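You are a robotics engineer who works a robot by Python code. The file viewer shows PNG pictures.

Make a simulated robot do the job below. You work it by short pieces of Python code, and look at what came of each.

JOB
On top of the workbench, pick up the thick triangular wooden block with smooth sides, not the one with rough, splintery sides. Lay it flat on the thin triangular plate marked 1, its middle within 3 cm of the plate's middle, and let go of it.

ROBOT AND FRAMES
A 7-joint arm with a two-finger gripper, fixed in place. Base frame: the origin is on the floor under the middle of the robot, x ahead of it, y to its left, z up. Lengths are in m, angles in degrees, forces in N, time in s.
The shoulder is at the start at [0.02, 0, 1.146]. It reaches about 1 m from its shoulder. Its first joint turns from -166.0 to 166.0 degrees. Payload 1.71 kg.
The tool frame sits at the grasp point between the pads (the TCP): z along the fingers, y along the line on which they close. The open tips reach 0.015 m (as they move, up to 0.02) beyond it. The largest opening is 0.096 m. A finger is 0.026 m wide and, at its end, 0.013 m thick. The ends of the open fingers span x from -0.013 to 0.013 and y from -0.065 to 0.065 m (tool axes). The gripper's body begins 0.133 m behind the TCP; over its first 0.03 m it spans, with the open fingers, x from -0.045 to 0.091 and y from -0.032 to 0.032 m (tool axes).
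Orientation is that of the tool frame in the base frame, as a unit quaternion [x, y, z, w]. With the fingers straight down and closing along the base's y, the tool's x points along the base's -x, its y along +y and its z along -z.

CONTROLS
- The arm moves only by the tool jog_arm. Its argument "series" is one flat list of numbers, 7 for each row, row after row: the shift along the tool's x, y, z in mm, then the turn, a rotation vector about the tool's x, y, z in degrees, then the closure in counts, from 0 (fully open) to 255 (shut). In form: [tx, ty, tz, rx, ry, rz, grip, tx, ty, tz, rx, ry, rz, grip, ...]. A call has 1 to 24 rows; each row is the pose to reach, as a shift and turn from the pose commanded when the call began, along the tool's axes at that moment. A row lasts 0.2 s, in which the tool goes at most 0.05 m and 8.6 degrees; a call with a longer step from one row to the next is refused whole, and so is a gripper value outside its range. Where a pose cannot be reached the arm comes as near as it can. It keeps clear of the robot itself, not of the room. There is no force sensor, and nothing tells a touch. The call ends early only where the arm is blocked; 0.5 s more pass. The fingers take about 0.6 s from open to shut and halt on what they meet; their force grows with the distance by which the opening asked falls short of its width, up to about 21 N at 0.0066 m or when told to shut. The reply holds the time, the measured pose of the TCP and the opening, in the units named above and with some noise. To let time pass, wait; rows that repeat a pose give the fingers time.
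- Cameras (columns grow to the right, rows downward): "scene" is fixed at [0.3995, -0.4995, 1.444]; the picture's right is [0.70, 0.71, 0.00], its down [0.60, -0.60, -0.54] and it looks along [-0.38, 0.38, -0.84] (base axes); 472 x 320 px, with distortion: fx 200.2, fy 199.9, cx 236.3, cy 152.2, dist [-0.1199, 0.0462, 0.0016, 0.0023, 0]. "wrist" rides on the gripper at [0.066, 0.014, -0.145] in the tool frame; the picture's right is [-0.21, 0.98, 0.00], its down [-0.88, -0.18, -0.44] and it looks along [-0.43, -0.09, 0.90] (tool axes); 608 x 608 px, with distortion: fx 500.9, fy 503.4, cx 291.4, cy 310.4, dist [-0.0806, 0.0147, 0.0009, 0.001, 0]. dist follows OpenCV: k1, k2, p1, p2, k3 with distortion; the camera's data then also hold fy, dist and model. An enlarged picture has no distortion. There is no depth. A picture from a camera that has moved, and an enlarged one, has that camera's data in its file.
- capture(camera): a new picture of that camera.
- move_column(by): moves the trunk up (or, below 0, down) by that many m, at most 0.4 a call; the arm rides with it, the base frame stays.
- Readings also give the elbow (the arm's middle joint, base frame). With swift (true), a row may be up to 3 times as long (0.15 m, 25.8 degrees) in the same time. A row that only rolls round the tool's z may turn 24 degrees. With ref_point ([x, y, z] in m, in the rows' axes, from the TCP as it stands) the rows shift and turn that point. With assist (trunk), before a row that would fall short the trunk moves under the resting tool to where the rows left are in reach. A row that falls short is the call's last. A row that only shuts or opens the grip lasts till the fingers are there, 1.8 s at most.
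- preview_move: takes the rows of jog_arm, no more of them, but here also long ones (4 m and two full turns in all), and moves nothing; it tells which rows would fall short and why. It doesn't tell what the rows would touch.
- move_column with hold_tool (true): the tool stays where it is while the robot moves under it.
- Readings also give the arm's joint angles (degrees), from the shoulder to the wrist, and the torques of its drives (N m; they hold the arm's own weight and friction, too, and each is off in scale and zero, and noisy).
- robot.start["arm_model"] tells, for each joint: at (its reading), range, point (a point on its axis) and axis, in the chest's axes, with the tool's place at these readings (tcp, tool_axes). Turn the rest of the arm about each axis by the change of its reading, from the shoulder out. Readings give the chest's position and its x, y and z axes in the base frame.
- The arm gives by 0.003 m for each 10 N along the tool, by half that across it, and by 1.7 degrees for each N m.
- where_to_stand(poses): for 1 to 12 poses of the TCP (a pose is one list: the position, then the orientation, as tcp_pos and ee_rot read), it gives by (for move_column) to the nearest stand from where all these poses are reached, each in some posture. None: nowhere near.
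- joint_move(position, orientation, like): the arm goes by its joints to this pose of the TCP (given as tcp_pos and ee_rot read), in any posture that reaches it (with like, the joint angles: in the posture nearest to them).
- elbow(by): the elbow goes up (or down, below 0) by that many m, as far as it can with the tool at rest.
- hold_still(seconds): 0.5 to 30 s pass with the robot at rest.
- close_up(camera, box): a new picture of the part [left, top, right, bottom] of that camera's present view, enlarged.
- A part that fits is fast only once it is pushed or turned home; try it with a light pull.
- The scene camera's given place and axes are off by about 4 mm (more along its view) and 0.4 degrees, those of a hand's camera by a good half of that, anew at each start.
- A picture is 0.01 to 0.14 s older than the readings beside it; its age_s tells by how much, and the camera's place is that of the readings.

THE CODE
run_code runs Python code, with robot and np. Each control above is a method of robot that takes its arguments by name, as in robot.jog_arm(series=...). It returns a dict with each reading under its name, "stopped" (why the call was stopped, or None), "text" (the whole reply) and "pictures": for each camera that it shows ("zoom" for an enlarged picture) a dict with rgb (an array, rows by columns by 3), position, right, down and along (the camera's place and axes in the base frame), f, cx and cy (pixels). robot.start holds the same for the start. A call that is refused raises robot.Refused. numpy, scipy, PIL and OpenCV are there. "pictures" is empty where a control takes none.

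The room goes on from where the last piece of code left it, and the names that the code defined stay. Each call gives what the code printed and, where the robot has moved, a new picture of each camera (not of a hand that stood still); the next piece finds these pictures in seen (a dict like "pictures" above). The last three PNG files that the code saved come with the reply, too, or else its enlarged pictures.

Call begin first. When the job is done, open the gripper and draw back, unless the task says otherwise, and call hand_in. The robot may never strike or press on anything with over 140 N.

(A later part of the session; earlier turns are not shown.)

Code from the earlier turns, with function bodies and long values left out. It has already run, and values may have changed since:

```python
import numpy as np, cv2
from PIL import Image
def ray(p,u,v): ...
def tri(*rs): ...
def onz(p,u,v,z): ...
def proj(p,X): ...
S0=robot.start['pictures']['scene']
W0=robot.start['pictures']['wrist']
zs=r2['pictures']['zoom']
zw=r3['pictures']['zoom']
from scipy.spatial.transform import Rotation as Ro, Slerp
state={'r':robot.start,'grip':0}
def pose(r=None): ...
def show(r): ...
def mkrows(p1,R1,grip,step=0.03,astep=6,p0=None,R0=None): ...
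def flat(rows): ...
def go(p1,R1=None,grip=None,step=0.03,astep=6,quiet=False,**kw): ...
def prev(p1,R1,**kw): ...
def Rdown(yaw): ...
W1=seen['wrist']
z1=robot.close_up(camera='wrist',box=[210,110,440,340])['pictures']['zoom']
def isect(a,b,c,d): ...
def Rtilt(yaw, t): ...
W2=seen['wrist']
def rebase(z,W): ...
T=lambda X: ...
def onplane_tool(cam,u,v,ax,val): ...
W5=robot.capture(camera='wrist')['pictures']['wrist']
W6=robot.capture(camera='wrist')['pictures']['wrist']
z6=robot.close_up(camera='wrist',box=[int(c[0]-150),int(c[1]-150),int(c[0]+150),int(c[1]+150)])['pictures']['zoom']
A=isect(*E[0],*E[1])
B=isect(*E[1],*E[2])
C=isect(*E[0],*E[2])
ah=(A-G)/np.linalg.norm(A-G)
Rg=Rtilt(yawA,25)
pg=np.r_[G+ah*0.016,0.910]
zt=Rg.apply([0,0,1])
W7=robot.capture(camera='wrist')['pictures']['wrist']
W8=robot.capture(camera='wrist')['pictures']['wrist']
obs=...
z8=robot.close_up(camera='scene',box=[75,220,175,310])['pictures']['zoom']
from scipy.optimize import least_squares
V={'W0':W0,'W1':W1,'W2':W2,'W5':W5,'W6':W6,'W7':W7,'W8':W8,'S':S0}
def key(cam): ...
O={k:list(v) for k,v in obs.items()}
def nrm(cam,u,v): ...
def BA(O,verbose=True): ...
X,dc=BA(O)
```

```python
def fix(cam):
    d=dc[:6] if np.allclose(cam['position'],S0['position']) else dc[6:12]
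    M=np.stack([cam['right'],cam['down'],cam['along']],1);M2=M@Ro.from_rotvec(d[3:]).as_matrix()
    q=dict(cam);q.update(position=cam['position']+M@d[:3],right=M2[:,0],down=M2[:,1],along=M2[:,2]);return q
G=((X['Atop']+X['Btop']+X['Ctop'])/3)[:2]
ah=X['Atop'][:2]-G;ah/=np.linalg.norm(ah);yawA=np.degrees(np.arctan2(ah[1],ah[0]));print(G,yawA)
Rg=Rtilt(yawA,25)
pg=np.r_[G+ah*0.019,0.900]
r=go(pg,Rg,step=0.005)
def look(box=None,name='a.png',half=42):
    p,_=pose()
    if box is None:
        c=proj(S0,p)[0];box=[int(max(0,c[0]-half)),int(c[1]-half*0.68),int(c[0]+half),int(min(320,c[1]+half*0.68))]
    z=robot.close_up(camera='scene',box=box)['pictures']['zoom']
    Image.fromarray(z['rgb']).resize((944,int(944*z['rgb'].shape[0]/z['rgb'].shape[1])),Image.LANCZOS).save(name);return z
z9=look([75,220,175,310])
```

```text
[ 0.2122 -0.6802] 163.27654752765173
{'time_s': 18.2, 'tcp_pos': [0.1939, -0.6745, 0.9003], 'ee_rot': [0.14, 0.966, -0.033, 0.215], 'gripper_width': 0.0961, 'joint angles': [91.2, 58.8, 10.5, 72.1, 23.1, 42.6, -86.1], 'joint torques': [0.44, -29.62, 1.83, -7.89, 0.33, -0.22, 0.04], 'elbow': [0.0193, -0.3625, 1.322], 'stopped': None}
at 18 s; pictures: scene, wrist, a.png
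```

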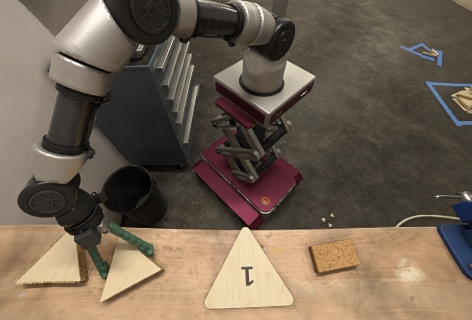

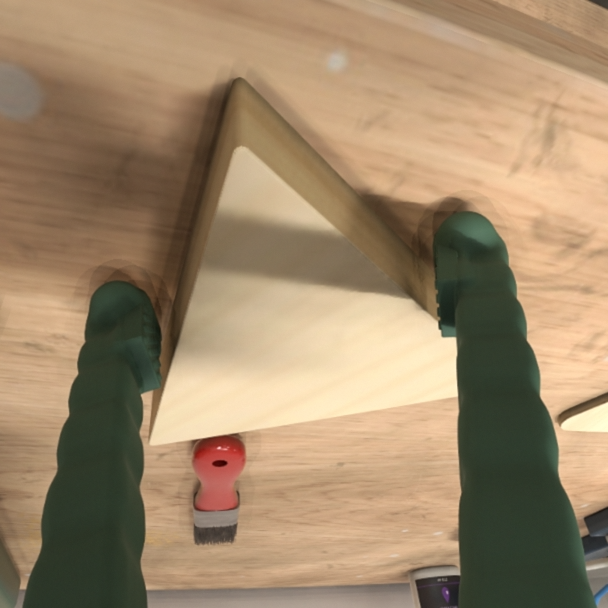

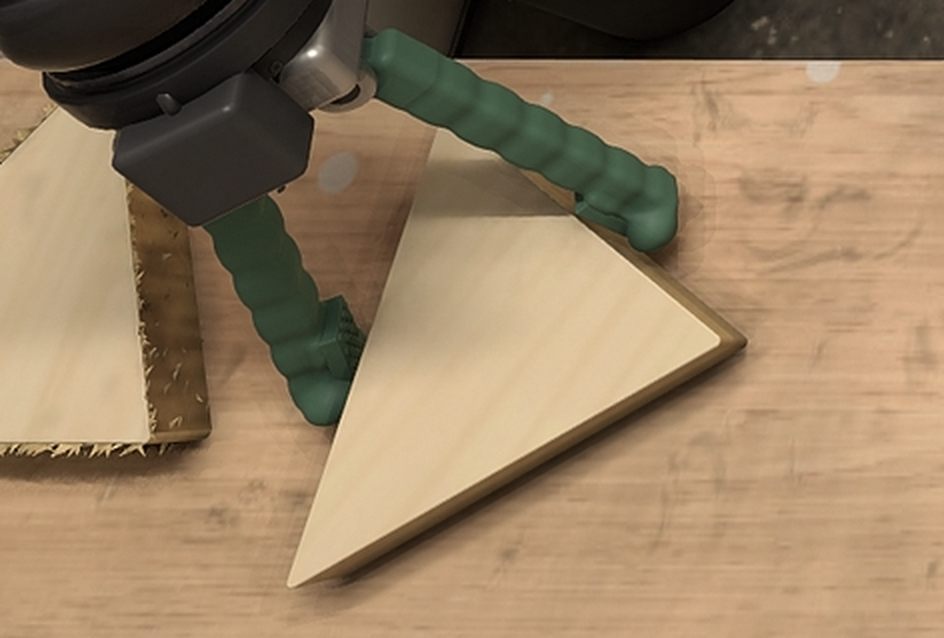

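```python
pg=np.r_[G+ah*0.016,0.899]
r=go(pg,Rg,step=0.003)
def grip(g,n=4):
    g0=state['grip']
    rows=[[0,0,0,0,0,0,g0+(g-g0)*(i+1)/n] for i in range(n)]+[[0,0,0,0,0,0,g]]*2
    rows=[x[:6]+[round(x[6])] for x in rows]
    r=robot.jog_arm(series=flat(rows));state['r']=r;state['grip']=g;show(r);return r
grip(24,1)
grip(42,1)
z9=look([75,220,175,310])
```

```text
{'time_s': 18.9, 'tcp_pos': [0.1956, -0.6762, 0.8988], 'ee_rot': [0.144, 0.966, -0.032, 0.212], 'gripper_width': 0.0961, 'joint angles': [90.3, 59.2, 9.8, 71.2, 22.9, 43.1, -84.8], 'joint torques': [0.11, -29.2, 1.54, -8.45, 0.25, -0.25, 0.11], 'elbow': [0.0246, -0.3649, 1.3178], 'stopped': None}
{'time_s': 19.8, 'tcp_pos': [0.1956, -0.6761, 0.8998], 'ee_rot': [0.144, 0.966, -0.032, 0.211], 'gripper_width': 0.0877, 'joint angles': [90.3, 59.1, 9.8, 71.4, 22.9, 43.0, -84.8], 'joint torques': [-0.33, -29.09, 2.21, -8.08, 0.48, -0.15, 0.1], 'elbow': [0.0252, -0.3651, 1.3201], 'stopped': None}
{'time_s': 20.8, 'tcp_pos': [0.1958, -0.6773, 0.8997], 'ee_rot': [0.144, 0.967, -0.032, 0.209], 'gripper_width': 0.0805, 'joint angles': [90.2, 59.2, 9.7, 71.3, 22.8, 43.0, -84.8], 'joint torques': [0.66, -29.65, 1.53, -7.27, 0.33, -0.21, 0.01], 'elbow': [0.0252, -0.3651, 1.3201], 'stopped': None}
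at 21 s; pictures: scene, wrist, a.png
```

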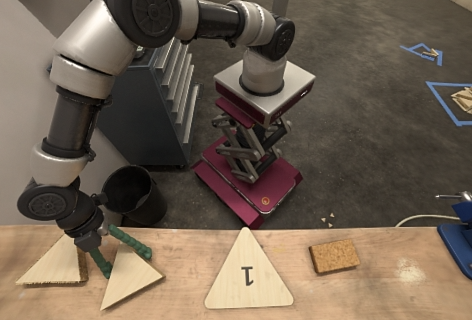

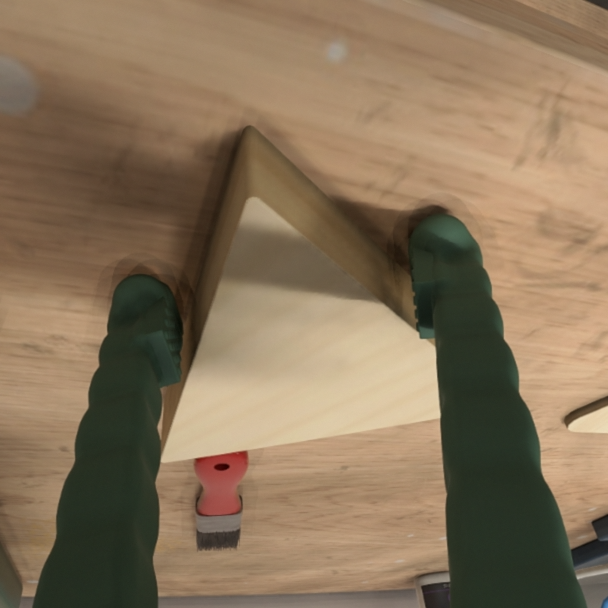

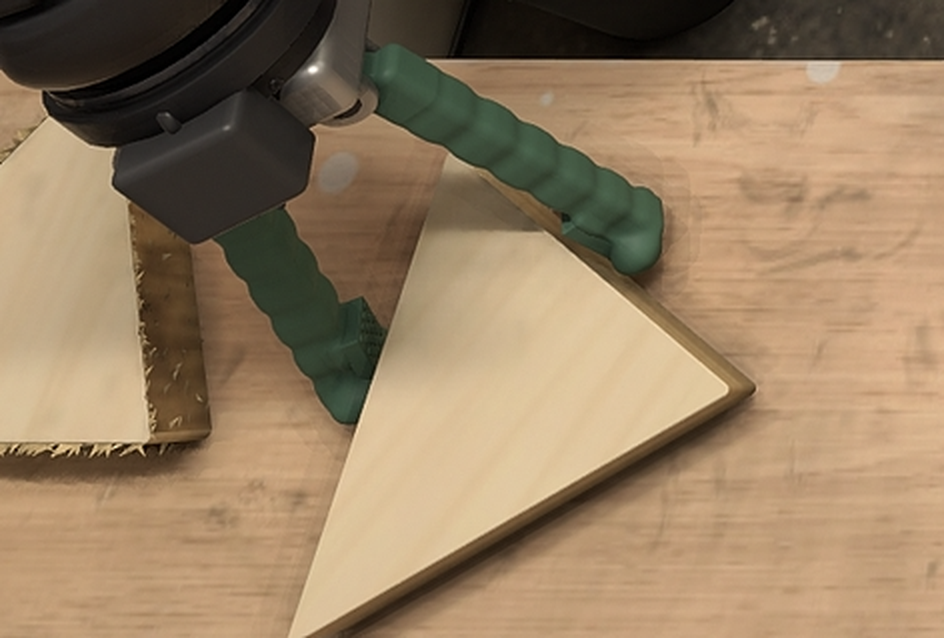

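```python
grip(0,1)
p,Rr=pose()
go(p-Rr.apply([0,0,0.05]),Rr,quiet=True,step=0.015)
r=go([0.215,-0.665,1.04],Rdown(160))
Sf=fix(S0)
N=np.array([0.7071,-0.7071]);Tt=np.array([0.7071,0.7071])
nt=lambda X:np.array([X[:2]@N,X[:2]@Tt]+list(X[2:]))
print('edge')
for u,v in [(20,226),(100,227),(200,228.5),(300,229),(400,227.7)]: print(nt(onz(Sf,u,v,0.879)))
print('edge W1')
for u,v in [(20,148),(200,156),(400,168),(560,178)]: print(nt(onz(fix(W1),u,v,0.879)))
print('wall',nt(onz(Sf,121,223,0)),nt(onz(Sf,192,3,0)))
print('cab bottom',nt(onz(Sf,186,165,0.06)),nt(onz(Sf,130,164,0.06)))
for z in (0.8,0.9,1.0): print('cab top',z,nt(onz(Sf,48,69,z)),nt(onz(Sf,153,68,z)))
W9=robot.capture(camera='wrist')['pictures']['wrist']
c=proj(W9,np.array([0.225,-0.684,0.91]))[0];print(c)
z10=robot.close_up(camera='wrist',box=[int(c[0]-170),int(max(0,c[1]-150)),int(c[0]+170),int(max(0,c[1]-150)+340)])['pictures']['zoom']
Image.fromarray(z10['rgb']).save('a.png')
```

```text
{'time_s': 21.8, 'tcp_pos': [0.1959, -0.677, 0.9], 'ee_rot': [0.144, 0.966, -0.029, 0.213], 'gripper_width': 0.0954, 'joint angles': [90.4, 59.3, 9.8, 70.9, 22.9, 43.5, -84.7], 'joint torques': [0.31, -29.53, 1.68, -8.23, 0.34, -0.15, -0.01], 'elbow': [0.0235, -0.3646, 1.3206], 'stopped': None}
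{'time_s': 24.6, 'tcp_pos': [0.2127, -0.6672, 1.0391], 'ee_rot': [0.173, 0.985, 0.0, -0.001], 'gripper_width': 0.0954, 'joint angles': [72.7, 54.9, -7.1, 49.6, 6.7, 75.5, -58.6], 'joint torques': [0.86, -28.89, -0.67, -9.15, 0.05, -0.11, 0.0], 'elbow': [0.1188, -0.3371, 1.3452], 'stopped': None}
edge
[ 0.5364 -0.6918  0.879 ]
[ 0.5346 -0.4538  0.879 ]
[ 0.5282 -0.1656  0.879 ]
[0.5285 0.1084 0.879 ]
[0.5311 0.4005 0.879 ]
edge W1
[ 0.5308 -0.4667  0.879 ]
[ 0.5306 -0.3356  0.879 ]
[ 0.53   -0.1921  0.879 ]
[ 0.5278 -0.0724  0.879 ]
wall [ 0.3414 -0.9022  0.    ] [-3.501  -0.9044  0.    ]
cab bottom [-0.1116 -0.4652  0.06  ] [-0.1146 -0.9326  0.06  ]
cab top 0.8 [-0.3316 -1.1638  0.8   ] [-0.3117 -0.5285  0.8   ]
cab top 0.9 [-0.1813 -0.9936  0.9   ] [-0.1644 -0.457   0.9   ]
cab top 1.0 [-0.031  -0.8234  1.    ] [-0.0172 -0.3854  1.    ]
[274.5612 232.7981]
at 25 s; pictures: scene, wrist, a.png
```

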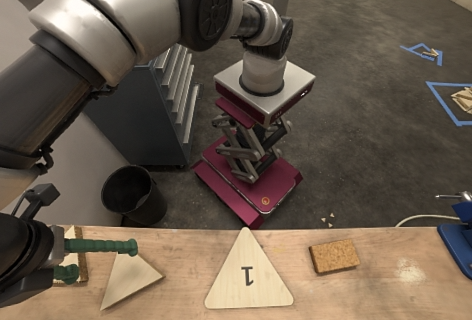

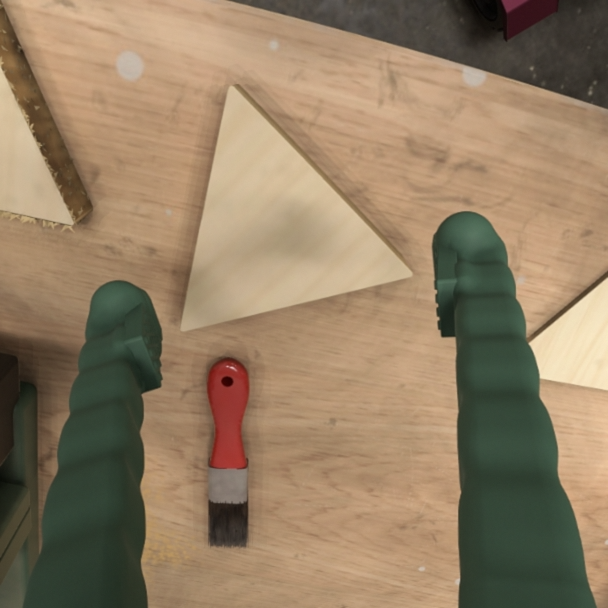

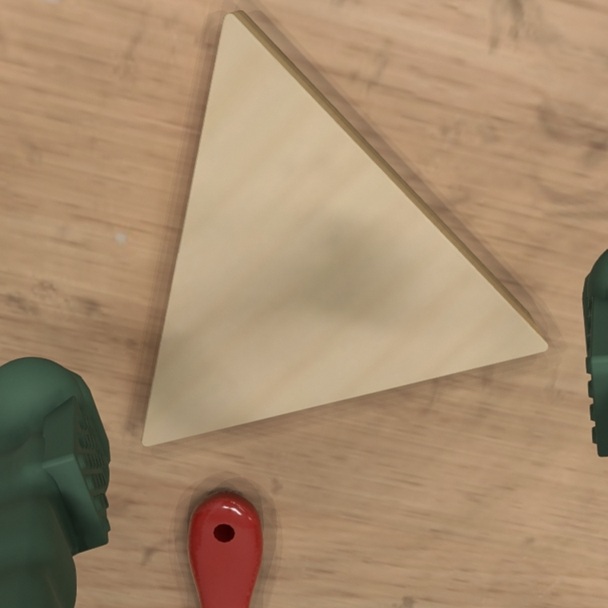

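```python
zf10=fix(z10)
tips=np.array([onz(zf10,*q,0.91) for q in [(229,14),(548,349),(144,445)]])
G=tips.mean(0)[:2];ah=tips[0,:2]-G;print(tips,np.linalg.norm(tips-tips.mean(0),axis=1));ah/=np.linalg.norm(ah);yawA=np.degrees(np.arctan2(ah[1],ah[0]));print(G,nt(G),yawA)
print('brush',onz(zf10,226,490,0.892),onz(zf10,262,540,0.892))
AM=robot.start['arm_model']
def FK(q,chest=None,allpts=False):
    r=state['r']
    cp=np.array(r['chest position']) if chest is None else chest
    CM=np.array(r['chest axes']).T
    Rm=np.eye(3);t=np.zeros(3);pts=[]
    for i in range(7):
        a=np.array(AM['axis'][i]);pt=np.array(AM['point'][i])
        pts.append(cp+CM@(Rm@pt+t))
        Ri=Ro.from_rotvec(a/np.linalg.norm(a)*np.radians(q[i]-AM['at'][i])).as_matrix()
        t=Rm@(pt-Ri@pt)+t;Rm=Rm@Ri
    P=cp+CM@(Rm@np.array(AM['tcp'])+t);Rt=CM@Rm@np.array(AM['tool_axes']).T
    return (P,Ro.from_matrix(Rt),np.array(pts)) if allpts else (P,Ro.from_matrix(Rt))
P,Rt=FK(state['r']['joint angles']);print(P,Rt.as_quat())
lo,hi=np.array(AM['range']).T
def IK(p,R,q0,chest=None,w=1e-4):
    def f(q):
        P,Rt=FK(q,chest);return np.r_[(P-p)*10,(R.inv()*Rt).as_rotvec()*2,(q-q0)*w]
    s=least_squares(f,np.clip(q0,lo+1.1,hi-1.1),bounds=(lo+1,hi-1));return s.x,np.linalg.norm(s.fun[:6])
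def Rh(psi,up=1,pitch=0):
    z=np.array([np.cos(np.radians(psi))*np.cos(np.radians(pitch)),np.sin(np.radians(psi))*np.cos(np.radians(pitch)),-np.sin(np.radians(pitch))])
    y=np.array([0,0,1.])*up;y-=z*(y@z);y/=np.linalg.norm(y);x=np.cross(y,z)
    return Ro.from_matrix(np.stack([x,y,z],1))
def fromnt(n,t,z): return np.r_[N*n+Tt*t,z]
for psi in (-65,-45,-25):
  for up in (1,-1):
    for nm,pp in (('pick',fromnt(0.505,-0.35,0.895)),('place',fromnt(0.505,-0.04,0.90))):
        w=robot.where_to_stand(poses=[list(pp)+list(Rh(psi,up).as_quat())])
        print(psi,up,nm,w['text'].replace('\n',' | ')[:200])
```

```text
[[ 0.1464 -0.6607  0.91  ]
 [ 0.2881 -0.6279  0.91  ]
 [ 0.2457 -0.7666  0.91  ]] [0.084  0.0839 0.0837]
[ 0.2267 -0.6851] [ 0.6447 -0.3241] 163.12246075987764
brush [ 0.2845 -0.7605  0.892 ] [ 0.3115 -0.7617  0.892 ]
[ 0.1952 -0.6658  1.0443] [ 0.1723  0.985  -0.0001  0.0066]
-65 1 pick by: 0.0
-65 1 place by: 0.0
-65 -1 pick by: 0.0
-65 -1 place by: 0.0
-45 1 pick by: 0.0
-45 1 place by: 0.0
-45 -1 pick by: 0.0
-45 -1 place by: 0.0
-25 1 pick by: 0.0
-25 1 place by: 0.0
-25 -1 pick by: 0.0
-25 -1 place by: 0.0
at 25 s; pictures: scene, wrist
```

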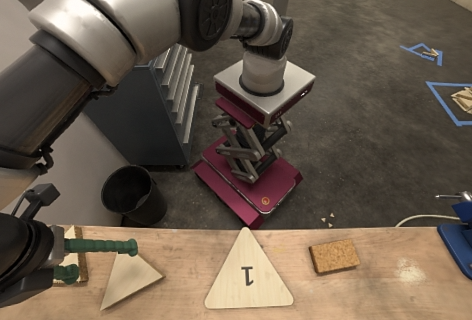

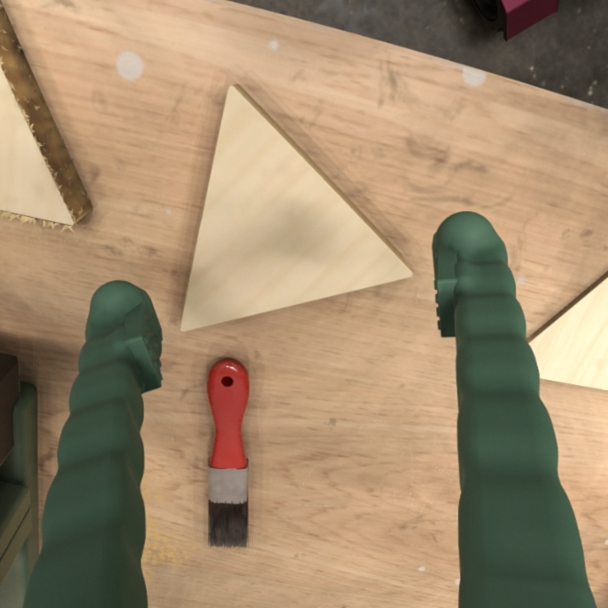

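```python
cp0=np.array(state['r']['chest position']);print(cp0,state['r']['trunk travel left (down, up)'])
def IKm(p,R,q0,chest):
    mid=(lo+hi)/2;half=(hi-lo)/2
    def f(q):
        P,Rt=FK(q,chest);u=(q-mid)/half
        return np.r_[(P-p)*100,(R.inv()*Rt).as_rotvec()*20,0.5*u**4,(q-q0)*5e-4]
    s=least_squares(f,np.clip(q0,lo+1.1,hi-1.1),bounds=(lo+1,hi-1));return s.x,np.linalg.norm(s.fun[:6])
for dz in (0,-0.1,-0.2):
  ch=cp0+[0,0,dz]
  for psi in (-45,-25,-10):
    for up in (1,-1):
        best=None
        for q0 in ([90,50,0,120,60,-70,0],[100,60,30,120,90,70,0],[100,60,30,120,-90,-70,0],[90,50,0,120,120,70,0]):
            q,e=IKm(fromnt(0.505,-0.35,0.895),Rh(psi,up),np.array(q0,float),ch)
            q2,e2=IKm(fromnt(0.505,-0.04,0.90),Rh(psi,up),q,ch)
            m=min(np.min(np.minimum(q-lo,hi-q)),np.min(np.minimum(q2-lo,hi-q2)))-100*(e+e2)
            if best is None or m>best[0]: best=(m,q,q2)
        print(dz,psi,up,round(best[0],1),best[1].round(0),best[2].round(0),nt(FK(best[2],ch,True)[2][3]).round(2))
```

```text
[0.0184 0.0002 1.1463] [-0.225, 0.161]
0 -45 1 7.7 [116.  74.  16. 108. -65. -77.  83.] [107.  95.  38. 138. -46. -90.  27.] [ 0.22 -0.33  1.08]
0 -45 -1 7.2 [119.  75.  19. 108. 113.  74.  81.] [109.  96.  39. 138. 133.  88.  26.] [ 0.21 -0.33  1.07]
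0 -25 1 14.5 [115.  76.  12.  91. -90. -78. 103.] [106.  82.  28. 132. -63. -75.  51.] [ 0.23 -0.33  1.17]
0 -25 -1 14.4 [117.  76.  15.  91.  89.  76. 103.] [107.  82.  29. 132. 117.  74.  50.] [ 0.22 -0.33  1.17]
0 -10 1 23.3 [118.  81.  20.  75.  68.  79. -61.] [ 103.   76.   23.  123.  100.   70. -110.] [ 0.24 -0.32  1.21]
0 -10 -1 23.2 [117.  81.  17.  75.  70.  81. 118.] [104.  77.  24. 123.  99.  69.  70.] [ 0.23 -0.32  1.21]
-0.1 -45 1 -119.2 [114.  59.  15. 116. -62. -76.  88.] [110.  86.  49. 146. -37. -87.  25.] [ 0.21 -0.34  1.05]
-0.1 -45 -1 -119.8 [113.  59.  13. 116. -62. -78. -91.] [ 100.   76.   39.  146.  -35.  -97. -142.] [ 0.26 -0.3   1.11]
-0.1 -25 1 3.3 [116.  63.  13. 100. -88. -77. 107.] [108.  67.  35. 141. -56. -73.  55.] [ 0.21 -0.32  1.18]
-0.1 -25 -1 3.1 [115.  63.  13. 100. -88. -77. -73.] [ 102.   64.   29.  141.  -56.  -79. -121.] [ 0.23 -0.29  1.2 ]
-0.1 -10 1 13.7 [119.  69.  21.  84.  70.  79. -58.] [ 105.   61.   26.  132.  104.   69. -105.] [ 0.22 -0.3   1.21]
-0.1 -10 -1 13.7 [ 116.   68.   16.   84. -106.  -82.  -59.] [ 103.   60.   25.  132.  -76.  -71. -104.] [ 0.22 -0.29  1.21]
-0.2 -45 1 -460.1 [111.  44.  10. 121. -60. -76.  99.] [104.  58.  46. 146. -31. -85.  51.] [ 0.22 -0.28  1.14]
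-0.2 -45 -1 -460.5 [109.  44.   8. 121. -60. -77. -80.] [  94.   51.   34.  146.  -30.  -92. -118.] [ 0.25 -0.22  1.17]
-0.2 -25 1 -38.9 [116.  50.  14. 104.  92.  77. -65.] [ 101.   43.   29.  146.  128.   78. -106.] [ 0.2  -0.22  1.22]
-0.2 -25 -1 -39.1 [116.  50.  14. 104.  92.  77. 115.] [103.  44.  32. 146. 129.  76.  73.] [ 0.19 -0.23  1.21]
-0.2 -10 1 8.4 [120.  58.  22.  88.  72.  80. -51.] [105.  43.  28. 137. 106.  71. -92.] [ 0.18 -0.24  1.22]
-0.2 -10 -1 8.4 [ 118.   57.   18.   88. -105.  -83.  -52.] [104.  43.  27. 137. -73. -72. -92.] [ 0.18 -0.23  1.22]
at 25 s; pictures: none, as the robot has not moved
```

```python
ps=np.r_[G-ah*0.065,0.905]
r=go(ps+[0,0,0.07],Rdown(yawA),grip=149,quiet=True)
r=go(ps+[0,0,0.03],Rdown(yawA),step=0.015)
```

```text
{'time_s': 27.2, 'tcp_pos': [0.2814, -0.697, 0.9546], 'ee_rot': [0.149, 0.989, 0.002, -0.001], 'gripper_width': 0.0396, 'joint angles': [70.0, 76.4, -6.1, 17.0, 6.9, 86.6, -54.8], 'joint torques': [0.94, -33.16, -0.27, -8.6, -0.05, -0.16, 0.03], 'elbow': [0.1534, -0.379, 1.198], 'stopped': None}
at 27 s; pictures: scene, wrist
```

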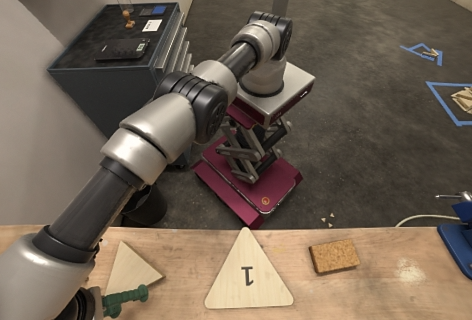

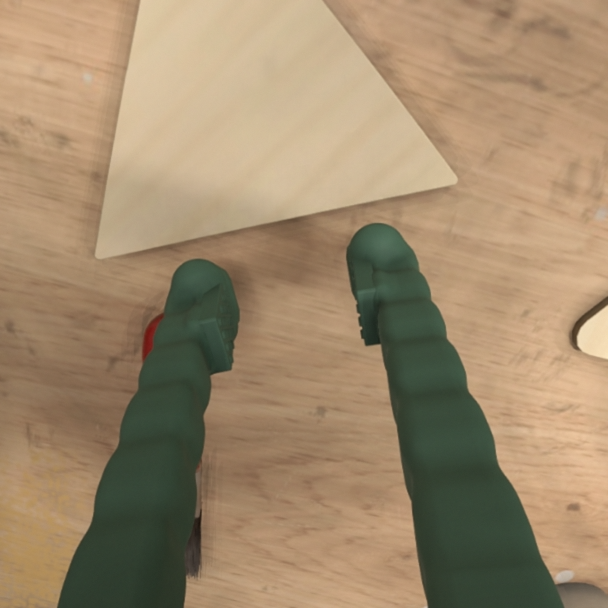

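```python
print(r['text'][:600])
Rp=Rtilt(yawA,15)
ps=np.r_[G-ah*0.0655,0.905]
prev(ps+[0,0,0.05],Rp)
r=go(ps+[0,0,0.05],Rp,astep=4)
prev(ps,Rp)
r=go(ps+[0,0,0.028],Rp,step=0.01)
```

```text
time_s: 27.2
tcp_pos: [0.2814, -0.697, 0.9546]
ee_rot: [0.149, 0.989, 0.002, -0.001]
gripper_width: 0.0396
joint angles: [70.0, 76.4, -6.1, 17.0, 6.9, 86.6, -54.8]
joint torques: [0.94, -33.16, -0.27, -8.6, -0.05, -0.16, 0.03]
elbow: [0.1534, -0.379, 1.198]
out of reach, approached as far as the arm can: row 3 (row 3: the arm is stretched; short by 0.008 m and 0.0 degrees)
joints allow a turn about the tool's z of: [230.0, -120.0]
trunk travel left (down, up): [-0.225, 0.161]
chest position: [0.0192, 0.0003, 1.1415]
chest axes: [[0.9999, 0.0001, -0.0166], [-0.0001, 1.0, -0.0002], [0.0166, 0.00
every row is in reach
{'time_s': 29.2, 'tcp_pos': [0.289, -0.7027, 0.956], 'ee_rot': [0.143, 0.981, -0.026, 0.131], 'gripper_width': 0.0396, 'joint angles': [75.2, 63.0, 1.2, 47.5, 14.1, 61.1, -64.0], 'joint torques': [0.83, -31.15, 0.51, -9.02, 0.22, -0.22, 0.0], 'elbow': [0.1184, -0.363, 1.2894], 'stopped': None}
every row is in reach
{'time_s': 30.2, 'tcp_pos': [0.2905, -0.7046, 0.9328], 'ee_rot': [0.143, 0.981, -0.019, 0.128], 'gripper_width': 0.0396, 'joint angles': [75.1, 65.7, 1.3, 45.6, 14.0, 61.1, -64.0], 'joint torques': [0.37, -32.06, -0.02, -8.95, 0.21, -0.29, 0.11], 'elbow': [0.1191, -0.3701, 1.2725], 'stopped': None}
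at 30 s; pictures: scene, wrist
```

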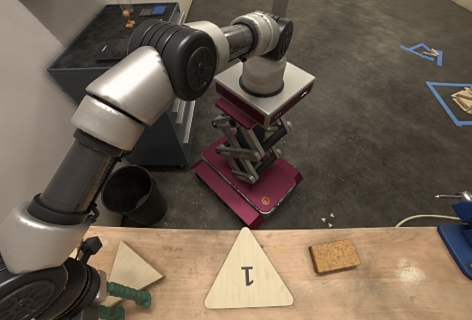

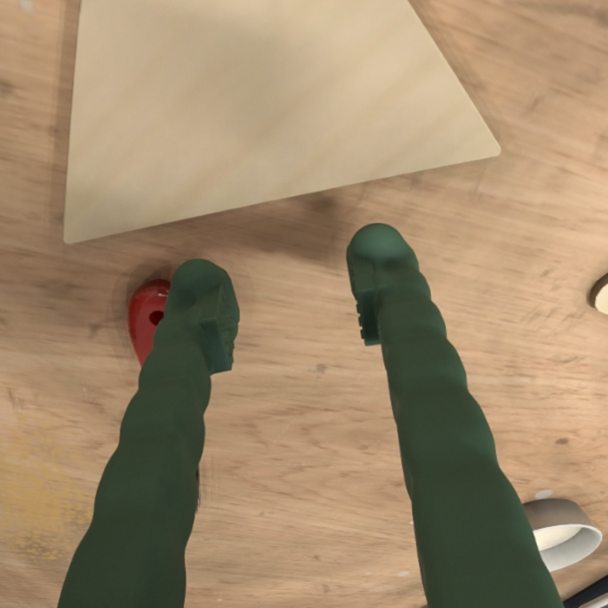

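```python
Wf=fix(seen['wrist']);p,Rr=pose()
lat=np.array([ah[1],-ah[0]])
for nm,q,z in (('brush end',(160,279),0.892),('brush left',(127,312),0.89),('hole',(157,318),0.894),('C',(66,242),0.91),('B',(500,152),0.91)):
    d=onz(Wf,*q,z)[:2]-G;print(nm,round(d@ah,4),round(d@lat,4))
print('tcp',(p[:2]-G)@ah,(p[:2]-G)@lat)
ps=np.r_[G-ah*0.061+lat*0.003,0.905]
r=go(ps,Rp,step=0.007)
```

```text
brush end -0.0757 -0.0542
brush left -0.0904 -0.075
hole -0.0935 -0.0619
C -0.0412 -0.0721
B -0.0407 0.072
tcp -0.06670275839843968 -0.00018495649997892933
{'time_s': 31.6, 'tcp_pos': [0.2863, -0.7004, 0.9052], 'ee_rot': [0.148, 0.98, -0.017, 0.132], 'gripper_width': 0.0396, 'joint angles': [75.8, 66.1, 2.0, 49.7, 14.7, 56.6, -65.2], 'joint torques': [0.09, -31.86, 0.64, -8.58, 0.22, -0.17, 0.09], 'elbow': [0.1162, -0.3719, 1.272], 'stopped': None}
at 32 s; pictures: scene, wrist
```

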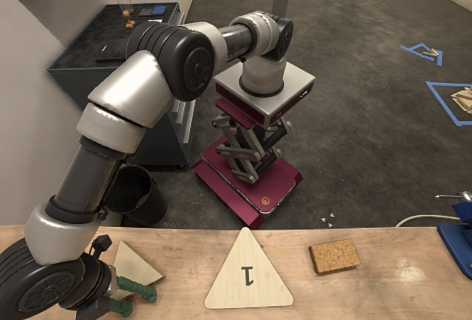

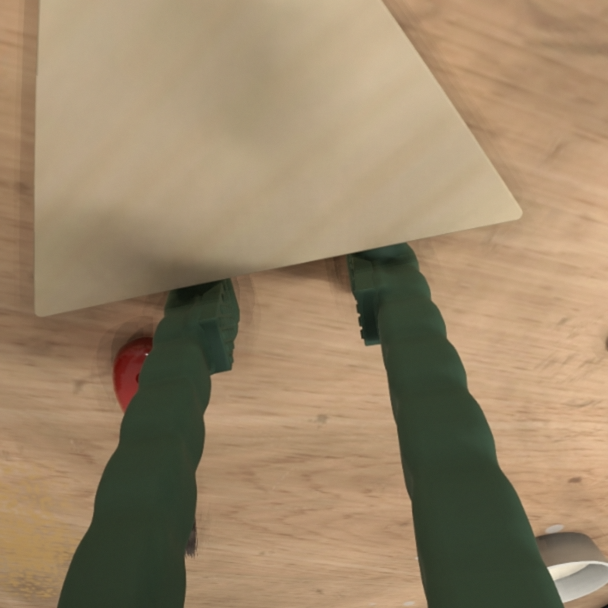

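```python
def path(poses,grip=None,**kw):
    p0,R0=pose();g=state['grip'] if grip is None else grip
    rows=[list(R0.inv().apply(np.array(p)-p0)*1000)+list((R0.inv()*R).as_rotvec(degrees=True))+[g] for p,R in poses]
    assert len(rows)<=24
    r=robot.jog_arm(series=flat(rows),**kw);state['r']=r;state['grip']=g;show(r)
    if r['stopped'] or 'reach' in r['text']: print(r['text'])
    return r
u=lambda a:np.array([np.cos(np.radians(a)),np.sin(np.radians(a))])
g=G.copy();a=yawA;P=[(np.r_[g-u(a)*0.056,0.905],Rtilt(a,15))]
for i in range(12):
    a-=1.2;g=g+u(a)*0.005
    P.append((np.r_[g-u(a)*0.056,0.905],Rtilt(a,15)))
print(g,nt(g),a)
r=path(P)
```

```text
[ 0.1723 -0.6601] [ 0.5886 -0.3449] 148.72246075987778
{'time_s': 34.6, 'tcp_pos': [0.2202, -0.688, 0.9056], 'ee_rot': [0.266, 0.955, -0.036, 0.126], 'gripper_width': 0.0396, 'joint angles': [79.0, 59.0, -0.5, 65.5, 17.3, 46.3, -59.0], 'joint torques': [1.04, -29.08, 0.03, -7.6, -0.04, -0.07, 0.07], 'elbow': [0.087, -0.358, 1.3183], 'stopped': None}
at 35 s; pictures: scene, wrist
```

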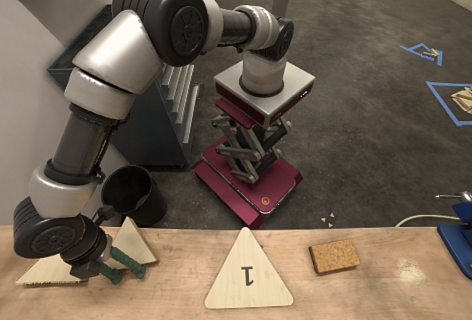

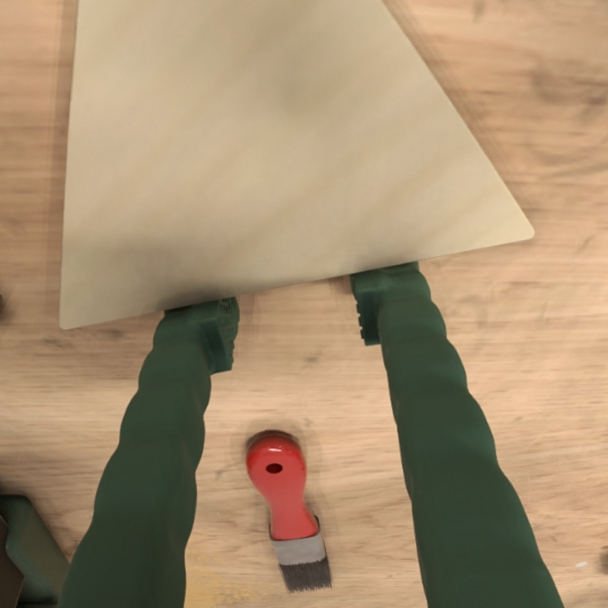

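```python
Wf=fix(seen['wrist'])
def fromBC(Bp,Cp):
    m=(Bp+Cp)[:2]/2;d=(Bp-Cp)[:2];L=np.linalg.norm(d);d/=L;a=np.array([-d[1],d[0]])
    return m+a*0.042,np.degrees(np.arctan2(a[1],a[0])),L
g1,a1,L=fromBC(onz(Wf,534,236,.91),onz(Wf,62,327,.91));print(g1,nt(g1),a1,L)
p,Rr=pose();off=(g1-p[:2])@u(a1);print('off',off)
g=p[:2]+u(a)*off;P=[]
need=nt(g1)[0]-0.555
n=7
for i in range(n):
    a-=0.8;g=g+u(a)*need/n/np.cos(np.radians(a-135))
    P.append((np.r_[g-u(a)*off,0.905],Rtilt(a,15)))
print(g,nt(g),a)
r=path(P)
p,Rr=pose()
go(p+np.r_[-u(a)*0.012,0.0],Rr,step=0.006,quiet=True)
p,Rr=pose()
go(p+[0,0,0.06],Rr,step=0.02,quiet=True)
r=go(np.r_[g-u(a)*0.0,1.03],Rtilt(a,5),grip=0)
```

```text
[ 0.1747 -0.6594] [ 0.5898 -0.3428] 148.7448222236629 0.14515011961967902
off 0.05377260247713892
[ 0.1451 -0.6401] [ 0.5552 -0.35  ] 143.1224607598777
{'time_s': 37.1, 'tcp_pos': [0.1882, -0.6737, 0.9055], 'ee_rot': [0.316, 0.94, -0.043, 0.122], 'gripper_width': 0.0396, 'joint angles': [80.5, 55.6, -1.5, 73.3, 18.7, 41.6, -57.0], 'joint torques': [-0.01, -28.49, -0.28, -8.24, 0.11, -0.14, 0.12], 'elbow': [0.0765, -0.3487, 1.3395], 'stopped': None}
{'time_s': 40.6, 'tcp_pos': [0.1434, -0.6406, 1.0288], 'ee_rot': [0.315, 0.948, -0.012, 0.042], 'gripper_width': 0.0955, 'joint angles': [78.1, 45.3, -7.9, 70.5, 11.8, 61.5, -52.0], 'joint torques': [-0.15, -27.22, -1.12, -8.53, 0.09, -0.14, 0.04], 'elbow': [0.0801, -0.3054, 1.3964], 'stopped': None}
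at 41 s; pictures: scene, wrist
```

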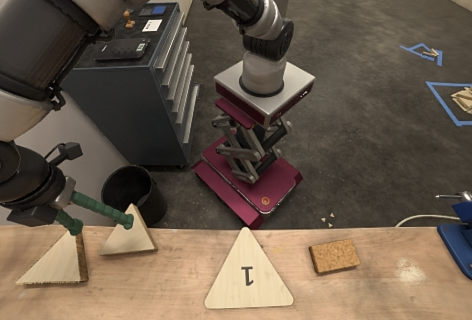

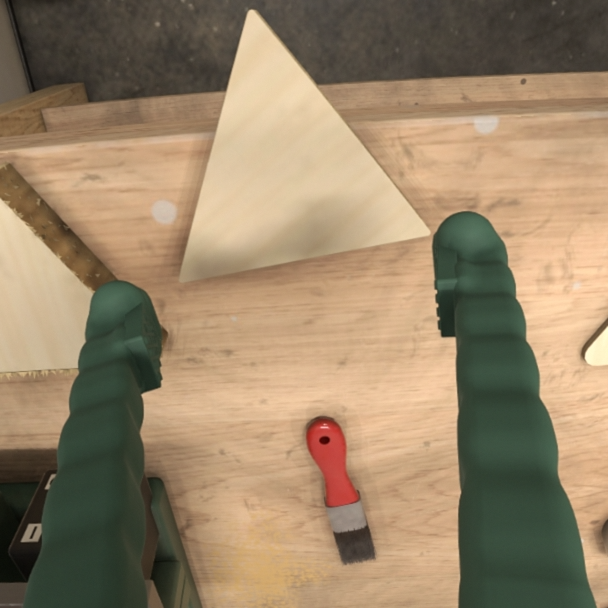

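```python
W10=seen['wrist'];Wf=fix(W10)
tips=np.array([onz(Wf,*q,0.91) for q in [(250,10),(431,234),(180,281)]])
G=tips.mean(0)[:2];ah=tips[0,:2]-G;print(tips,np.linalg.norm(tips-tips.mean(0),axis=1));ah/=np.linalg.norm(ah);yawA=np.degrees(np.arctan2(ah[1],ah[0]));print(G,nt(G),yawA,nt(tips[0]))
for q in [(100,141),(205,133),(360,122),(485,116),(590,111)]: print(nt(onz(Wf,*q,0.879)))
psi=-30
Rk=Rh(psi,1)
pre=np.r_[G-u(psi)*0.14,1.04];print(nt(pre))
r_=prev(pre,Rk,astep=7)
print(len(mkrows(pre,Rk,0,astep=7)))
print({k:v for k,v in r_.items() if k not in('text','pictures')})
```

```text
[[ 0.0772 -0.5902  0.91  ]
 [ 0.2207 -0.6076  0.91  ]
 [ 0.1333 -0.7219  0.91  ]] [0.0831 0.0835 0.0827]
[ 0.1437 -0.6399] [ 0.5541 -0.3508] 143.25358844904477 [ 0.4719 -0.3628  0.91  ]
[ 0.5297 -0.4542  0.879 ]
[ 0.5301 -0.3949  0.879 ]
[ 0.5299 -0.3089  0.879 ]
[ 0.5301 -0.2389  0.879 ]
[ 0.5296 -0.1781  0.879 ]
[ 0.4189 -0.3871  1.04  ]
every row is in reach
17
{'stopped': None, 'every row is in reach': ''}
at 41 s; pictures: scene, wrist
```

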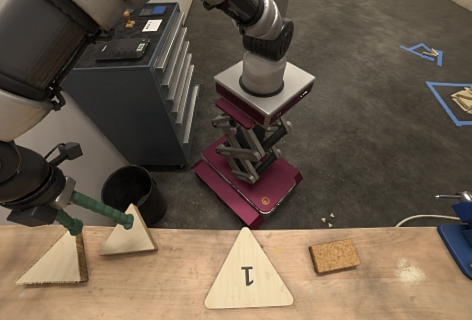

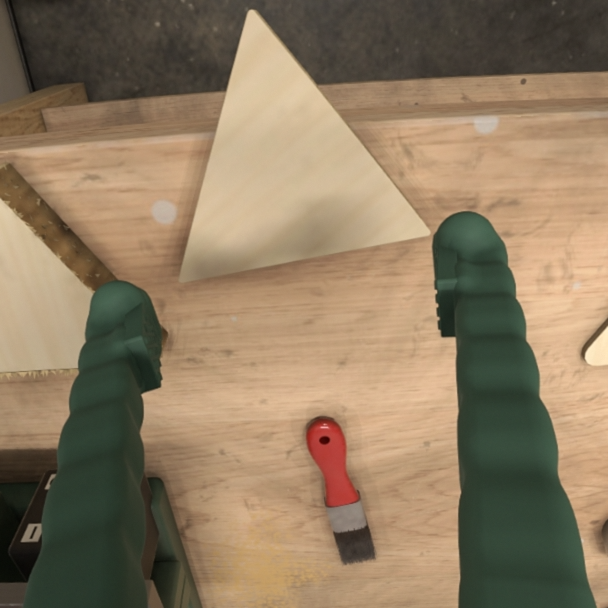

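```python
r=go(pre+[0,0,0.02],Rk,astep=5.5)
print(nt(np.array(r['elbow'])))
prev(np.r_[pre[:2],0.895],Rk)
```

```text
{'time_s': 46.2, 'tcp_pos': [0.0292, -0.5705, 1.0592], 'ee_rot': [0.611, 0.355, 0.354, 0.612], 'gripper_width': 0.0955, 'joint angles': [128.6, 52.5, 19.4, 110.0, 87.8, 73.7, -71.5], 'joint torques': [-0.76, -23.46, 3.88, -4.15, 0.4, 1.11, -0.02], 'elbow': [-0.1817, -0.2731, 1.3564], 'stopped': None}
[ 0.0646 -0.3216  1.3564]
every row is in reach
at 46 s; pictures: scene, wrist
```

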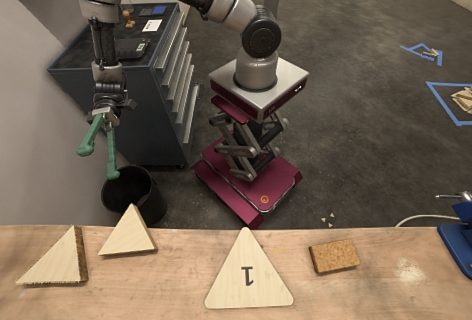

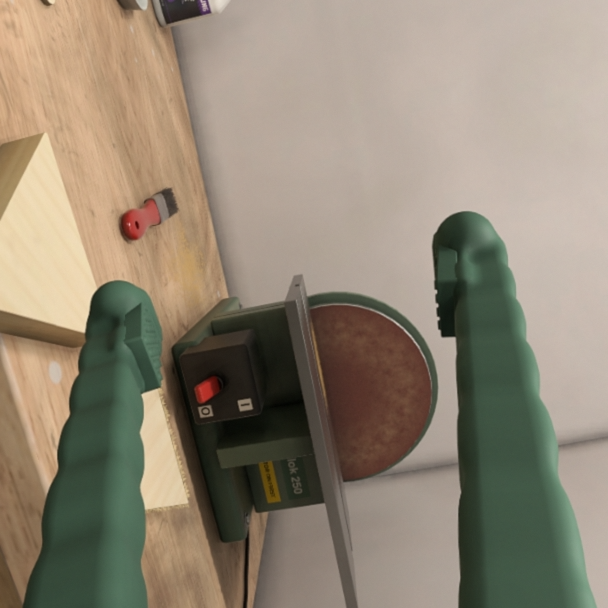

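```python
print(r['text'])
r=go(np.r_[pre[:2],0.895],Rk,step=0.02)
print(nt(np.array(r['elbow'])), r['chest position'])
```

```text
time_s: 46.2
tcp_pos: [0.0292, -0.5705, 1.0592]
ee_rot: [0.611, 0.355, 0.354, 0.612]
gripper_width: 0.0955
joint angles: [128.6, 52.5, 19.4, 110.0, 87.8, 73.7, -71.5]
joint torques: [-0.76, -23.46, 3.88, -4.15, 0.4, 1.11, -0.02]
elbow: [-0.1817, -0.2731, 1.3564]
joints allow a turn about the tool's z of: [240.0, -100.0]
trunk travel left (down, up): [-0.221, 0.165]
chest position: [-0.0187, 0.0006, 1.1409]
chest axes: [[0.9999, 0.0001, 0.0164], [-0.0001, 1.0, 0.0001], [-0.0164, -0.0001, 0.9999]]
{'time_s': 49.3, 'tcp_pos': [0.0169, -0.5694, 0.8939], 'ee_rot': [0.612, 0.353, 0.353, 0.614], 'gripper_width': 0.0955, 'joint angles': [127.1, 74.1, 15.0, 98.0, 84.9, 75.6, -81.2], 'joint torques': [-0.35, -26.36, 3.73, -2.7, 0.16, 1.28, 0.04], 'elbow': [-0.2141, -0.3243, 1.2128], 'stopped': None}
[ 0.0779 -0.3807  1.2128] [-0.0188, 0.0006, 1.1409]
at 49 s; pictures: scene, wrist
```

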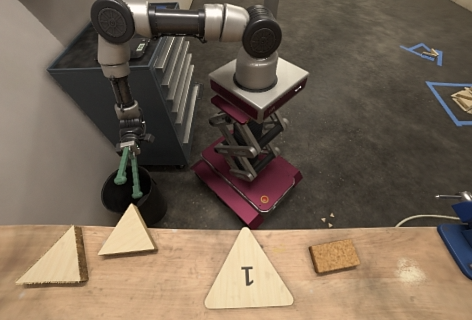

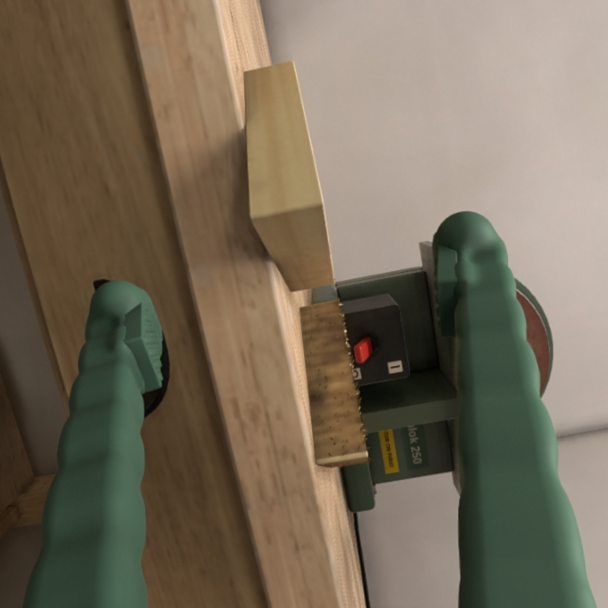

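```python
W11=robot.capture(camera='wrist')['pictures']['wrist'];Wf=fix(W11);W10f=fix(W10)
print('Atop',tri(ray(Wf,323,205),ray(W10f,250,10)))
print('Btop',tri(ray(Wf,293,61),ray(W10f,431,234)))
print('Ctop',tri(ray(Wf,333,284),ray(W10f,180,281)))
def onvert(cam,uv,xy):
    o,d=ray(cam,*uv);s=((xy-o[:2])@d[:2])/(d[:2]@d[:2]);return o+s*d
print(onvert(Wf,(323,205),tips[0,:2]),onvert(Wf,(250,219),tips[0,:2]))
print(onvert(Wf,(293,61),tips[1,:2]),onvert(Wf,(244,72),tips[1,:2]))
def onn(cam,uv,n):
    o,d=ray(cam,*uv);s=(n-o[:2]@N)/(d[:2]@N);return nt(o+s*d)
print('slab',onn(Wf,(215,0),0.53),onn(Wf,(128,0),0.53),onn(Wf,(190,290),0.53),onn(Wf,(103,280),0.55),onn(Wf,(150,415),0.55))
za_=robot.close_up(camera='wrist',box=[40,230,260,450])['pictures']['zoom']
Image.fromarray(za_['rgb']).save('a.png')
p,Rr=pose()
r=go(np.r_[G-u(psi)*0.105,0.895],Rk,grip=80,step=0.012)
```

```text
Atop (array([ 0.0776, -0.5898,  0.9107]), [0.0006, 0.0006])
Btop (array([ 0.2207, -0.6069,  0.9109]), [0.0007, 0.0007])
Ctop (array([ 0.1335, -0.7218,  0.9099]), [0.0002, 0.0002])
[ 0.078  -0.5893  0.9107] [ 0.0783 -0.5891  0.8796]
[ 0.2214 -0.6065  0.9111] [ 0.2214 -0.6064  0.8801]
slab [ 0.53   -0.2497  0.8775] [ 0.53   -0.239   0.8334] [ 0.53   -0.3921  0.8311] [ 0.55   -0.3782  0.7744] [ 0.55   -0.467   0.7809]
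{'time_s': 50.6, 'tcp_pos': [0.0535, -0.589, 0.8976], 'ee_rot': [0.613, 0.354, 0.355, 0.611], 'gripper_width': 0.0657, 'joint angles': [123.8, 74.3, 16.9, 97.6, 88.1, 72.8, -81.4], 'joint torques': [-0.2, -26.45, 4.17, -2.69, 0.25, 1.14, 0.01], 'elbow': [-0.1952, -0.3389, 1.2129], 'stopped': None}
at 51 s; pictures: scene, wrist, a.png
```

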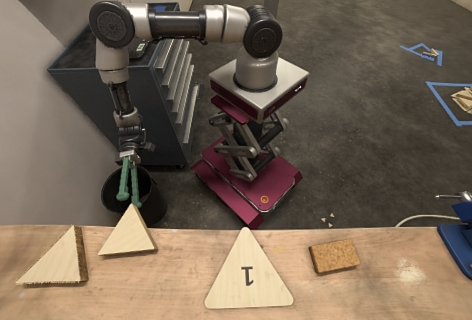

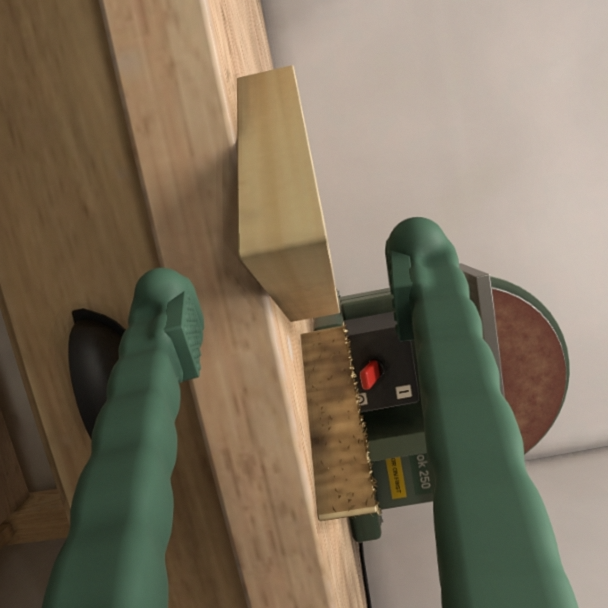

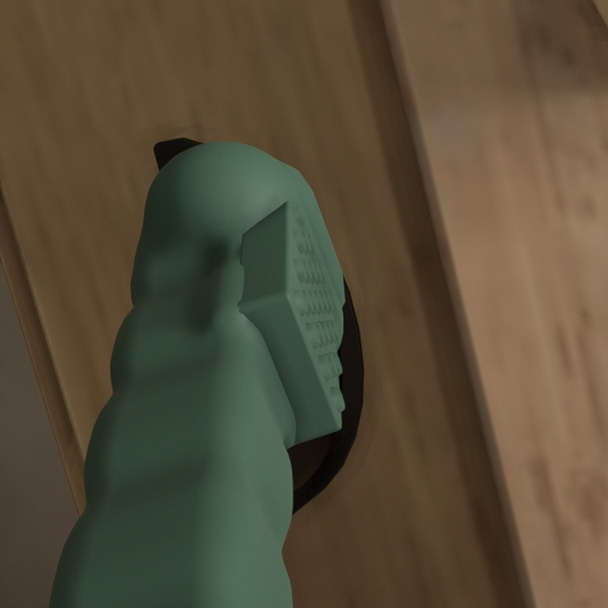

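```python
pk=np.r_[G+ah*0.061+u(psi)*0.010,0.8955];print(nt(pk))
r=go(pk-np.r_[u(psi)*0.012,0],Rk,step=0.008)
r=go(pk,Rk,step=0.004)
print(nt(pose()[0]),pose()[1].as_matrix())
z_=look([85,165,185,260])
```

```text
[ 0.5034 -0.357   0.8955]
{'time_s': 52.2, 'tcp_pos': [0.0944, -0.602, 0.8937], 'ee_rot': [0.614, 0.354, 0.354, 0.611], 'gripper_width': 0.0657, 'joint angles': [120.4, 75.3, 19.1, 97.1, 91.8, 70.2, -83.0], 'joint torques': [-0.28, -26.32, 4.55, -2.95, 0.2, 1.15, -0.01], 'elbow': [-0.1711, -0.3504, 1.2089], 'stopped': None}
{'time_s': 53.2, 'tcp_pos': [0.1021, -0.6077, 0.8978], 'ee_rot': [0.612, 0.353, 0.351, 0.614], 'gripper_width': 0.0657, 'joint angles': [119.7, 75.4, 19.7, 96.8, 92.9, 69.7, -83.4], 'joint torques': [-0.22, -26.33, 4.31, -2.46, 0.07, 1.13, 0.09], 'elbow': [-0.1634, -0.3533, 1.2078], 'stopped': None}
[ 0.5019 -0.3575  0.8978] [[ 0.5041  0.001   0.8637]
 [ 0.8637  0.0039 -0.5041]
 [-0.0039  1.      0.001 ]]
at 53 s; pictures: scene, wrist, a.png
```

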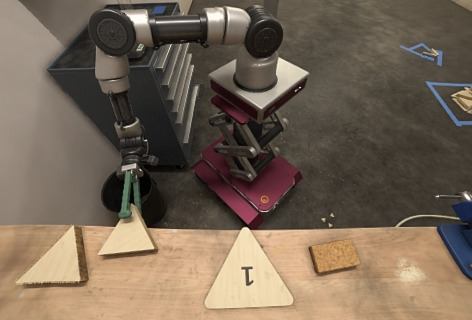

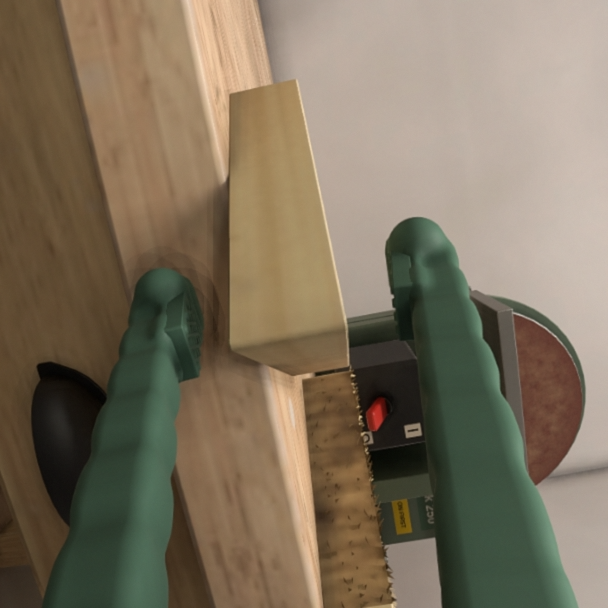

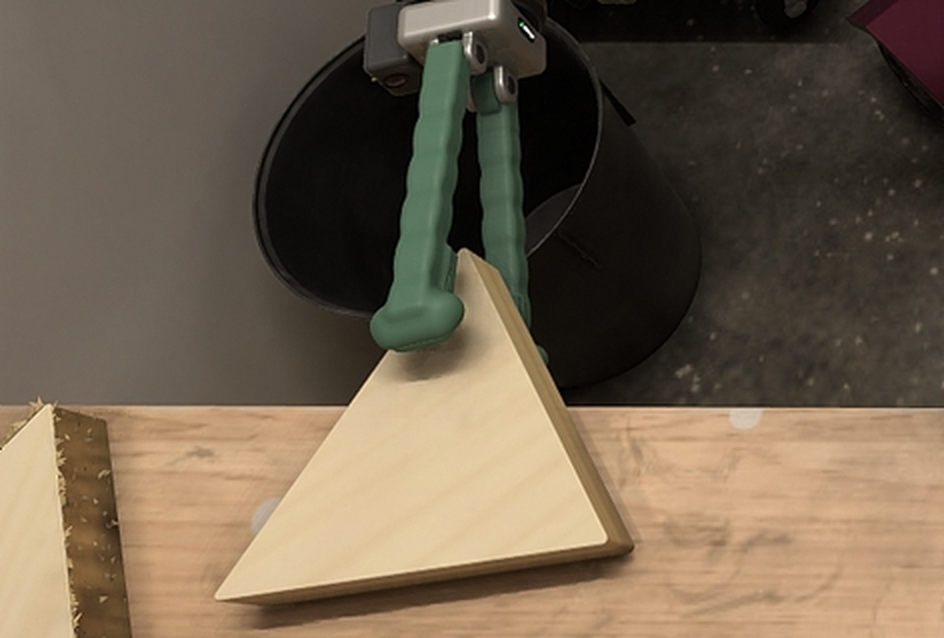

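```python
def rel(d,rv=(0,0,0),n=1,g=None,hold=0):
    g=state['grip'] if g is None else g
    rows=[list(np.array(d)*(i+1)/n)+list(np.array(rv)*(i+1)/n)+[g] for i in range(n)]
    rows+=[rows[-1]]*hold
    r=robot.jog_arm(series=flat(rows));state['r']=r;state['grip']=g;show(r)
    if r['stopped'] or 'reach' in r['text']: print(r['text'])
    return r
rel([0,-1.8,3],n=2,hold=1)
print(nt(pose()[0]))
grip(150,3)
```

```text
{'time_s': 54.0, 'tcp_pos': [0.1044, -0.6102, 0.895], 'ee_rot': [0.612, 0.353, 0.351, 0.614], 'gripper_width': 0.0657, 'joint angles': [119.4, 75.7, 19.8, 96.3, 93.0, 69.5, -83.3], 'joint torques': [-0.41, -26.25, 4.89, -3.27, 0.25, 1.09, 0.09], 'elbow': [-0.1634, -0.3529, 1.2055], 'stopped': None}
[ 0.5053 -0.3577  0.895 ]
{'time_s': 55.3, 'tcp_pos': [0.1053, -0.6095, 0.8942], 'ee_rot': [0.611, 0.352, 0.353, 0.614], 'gripper_width': 0.039, 'joint angles': [119.3, 75.9, 19.8, 96.1, 92.9, 69.6, -83.2], 'joint torques': [-0.61, -26.55, 4.76, -2.7, 0.07, 1.21, 0.08], 'elbow': [-0.1656, -0.356, 1.2027], 'stopped': None}
at 55 s; pictures: scene, wrist
```

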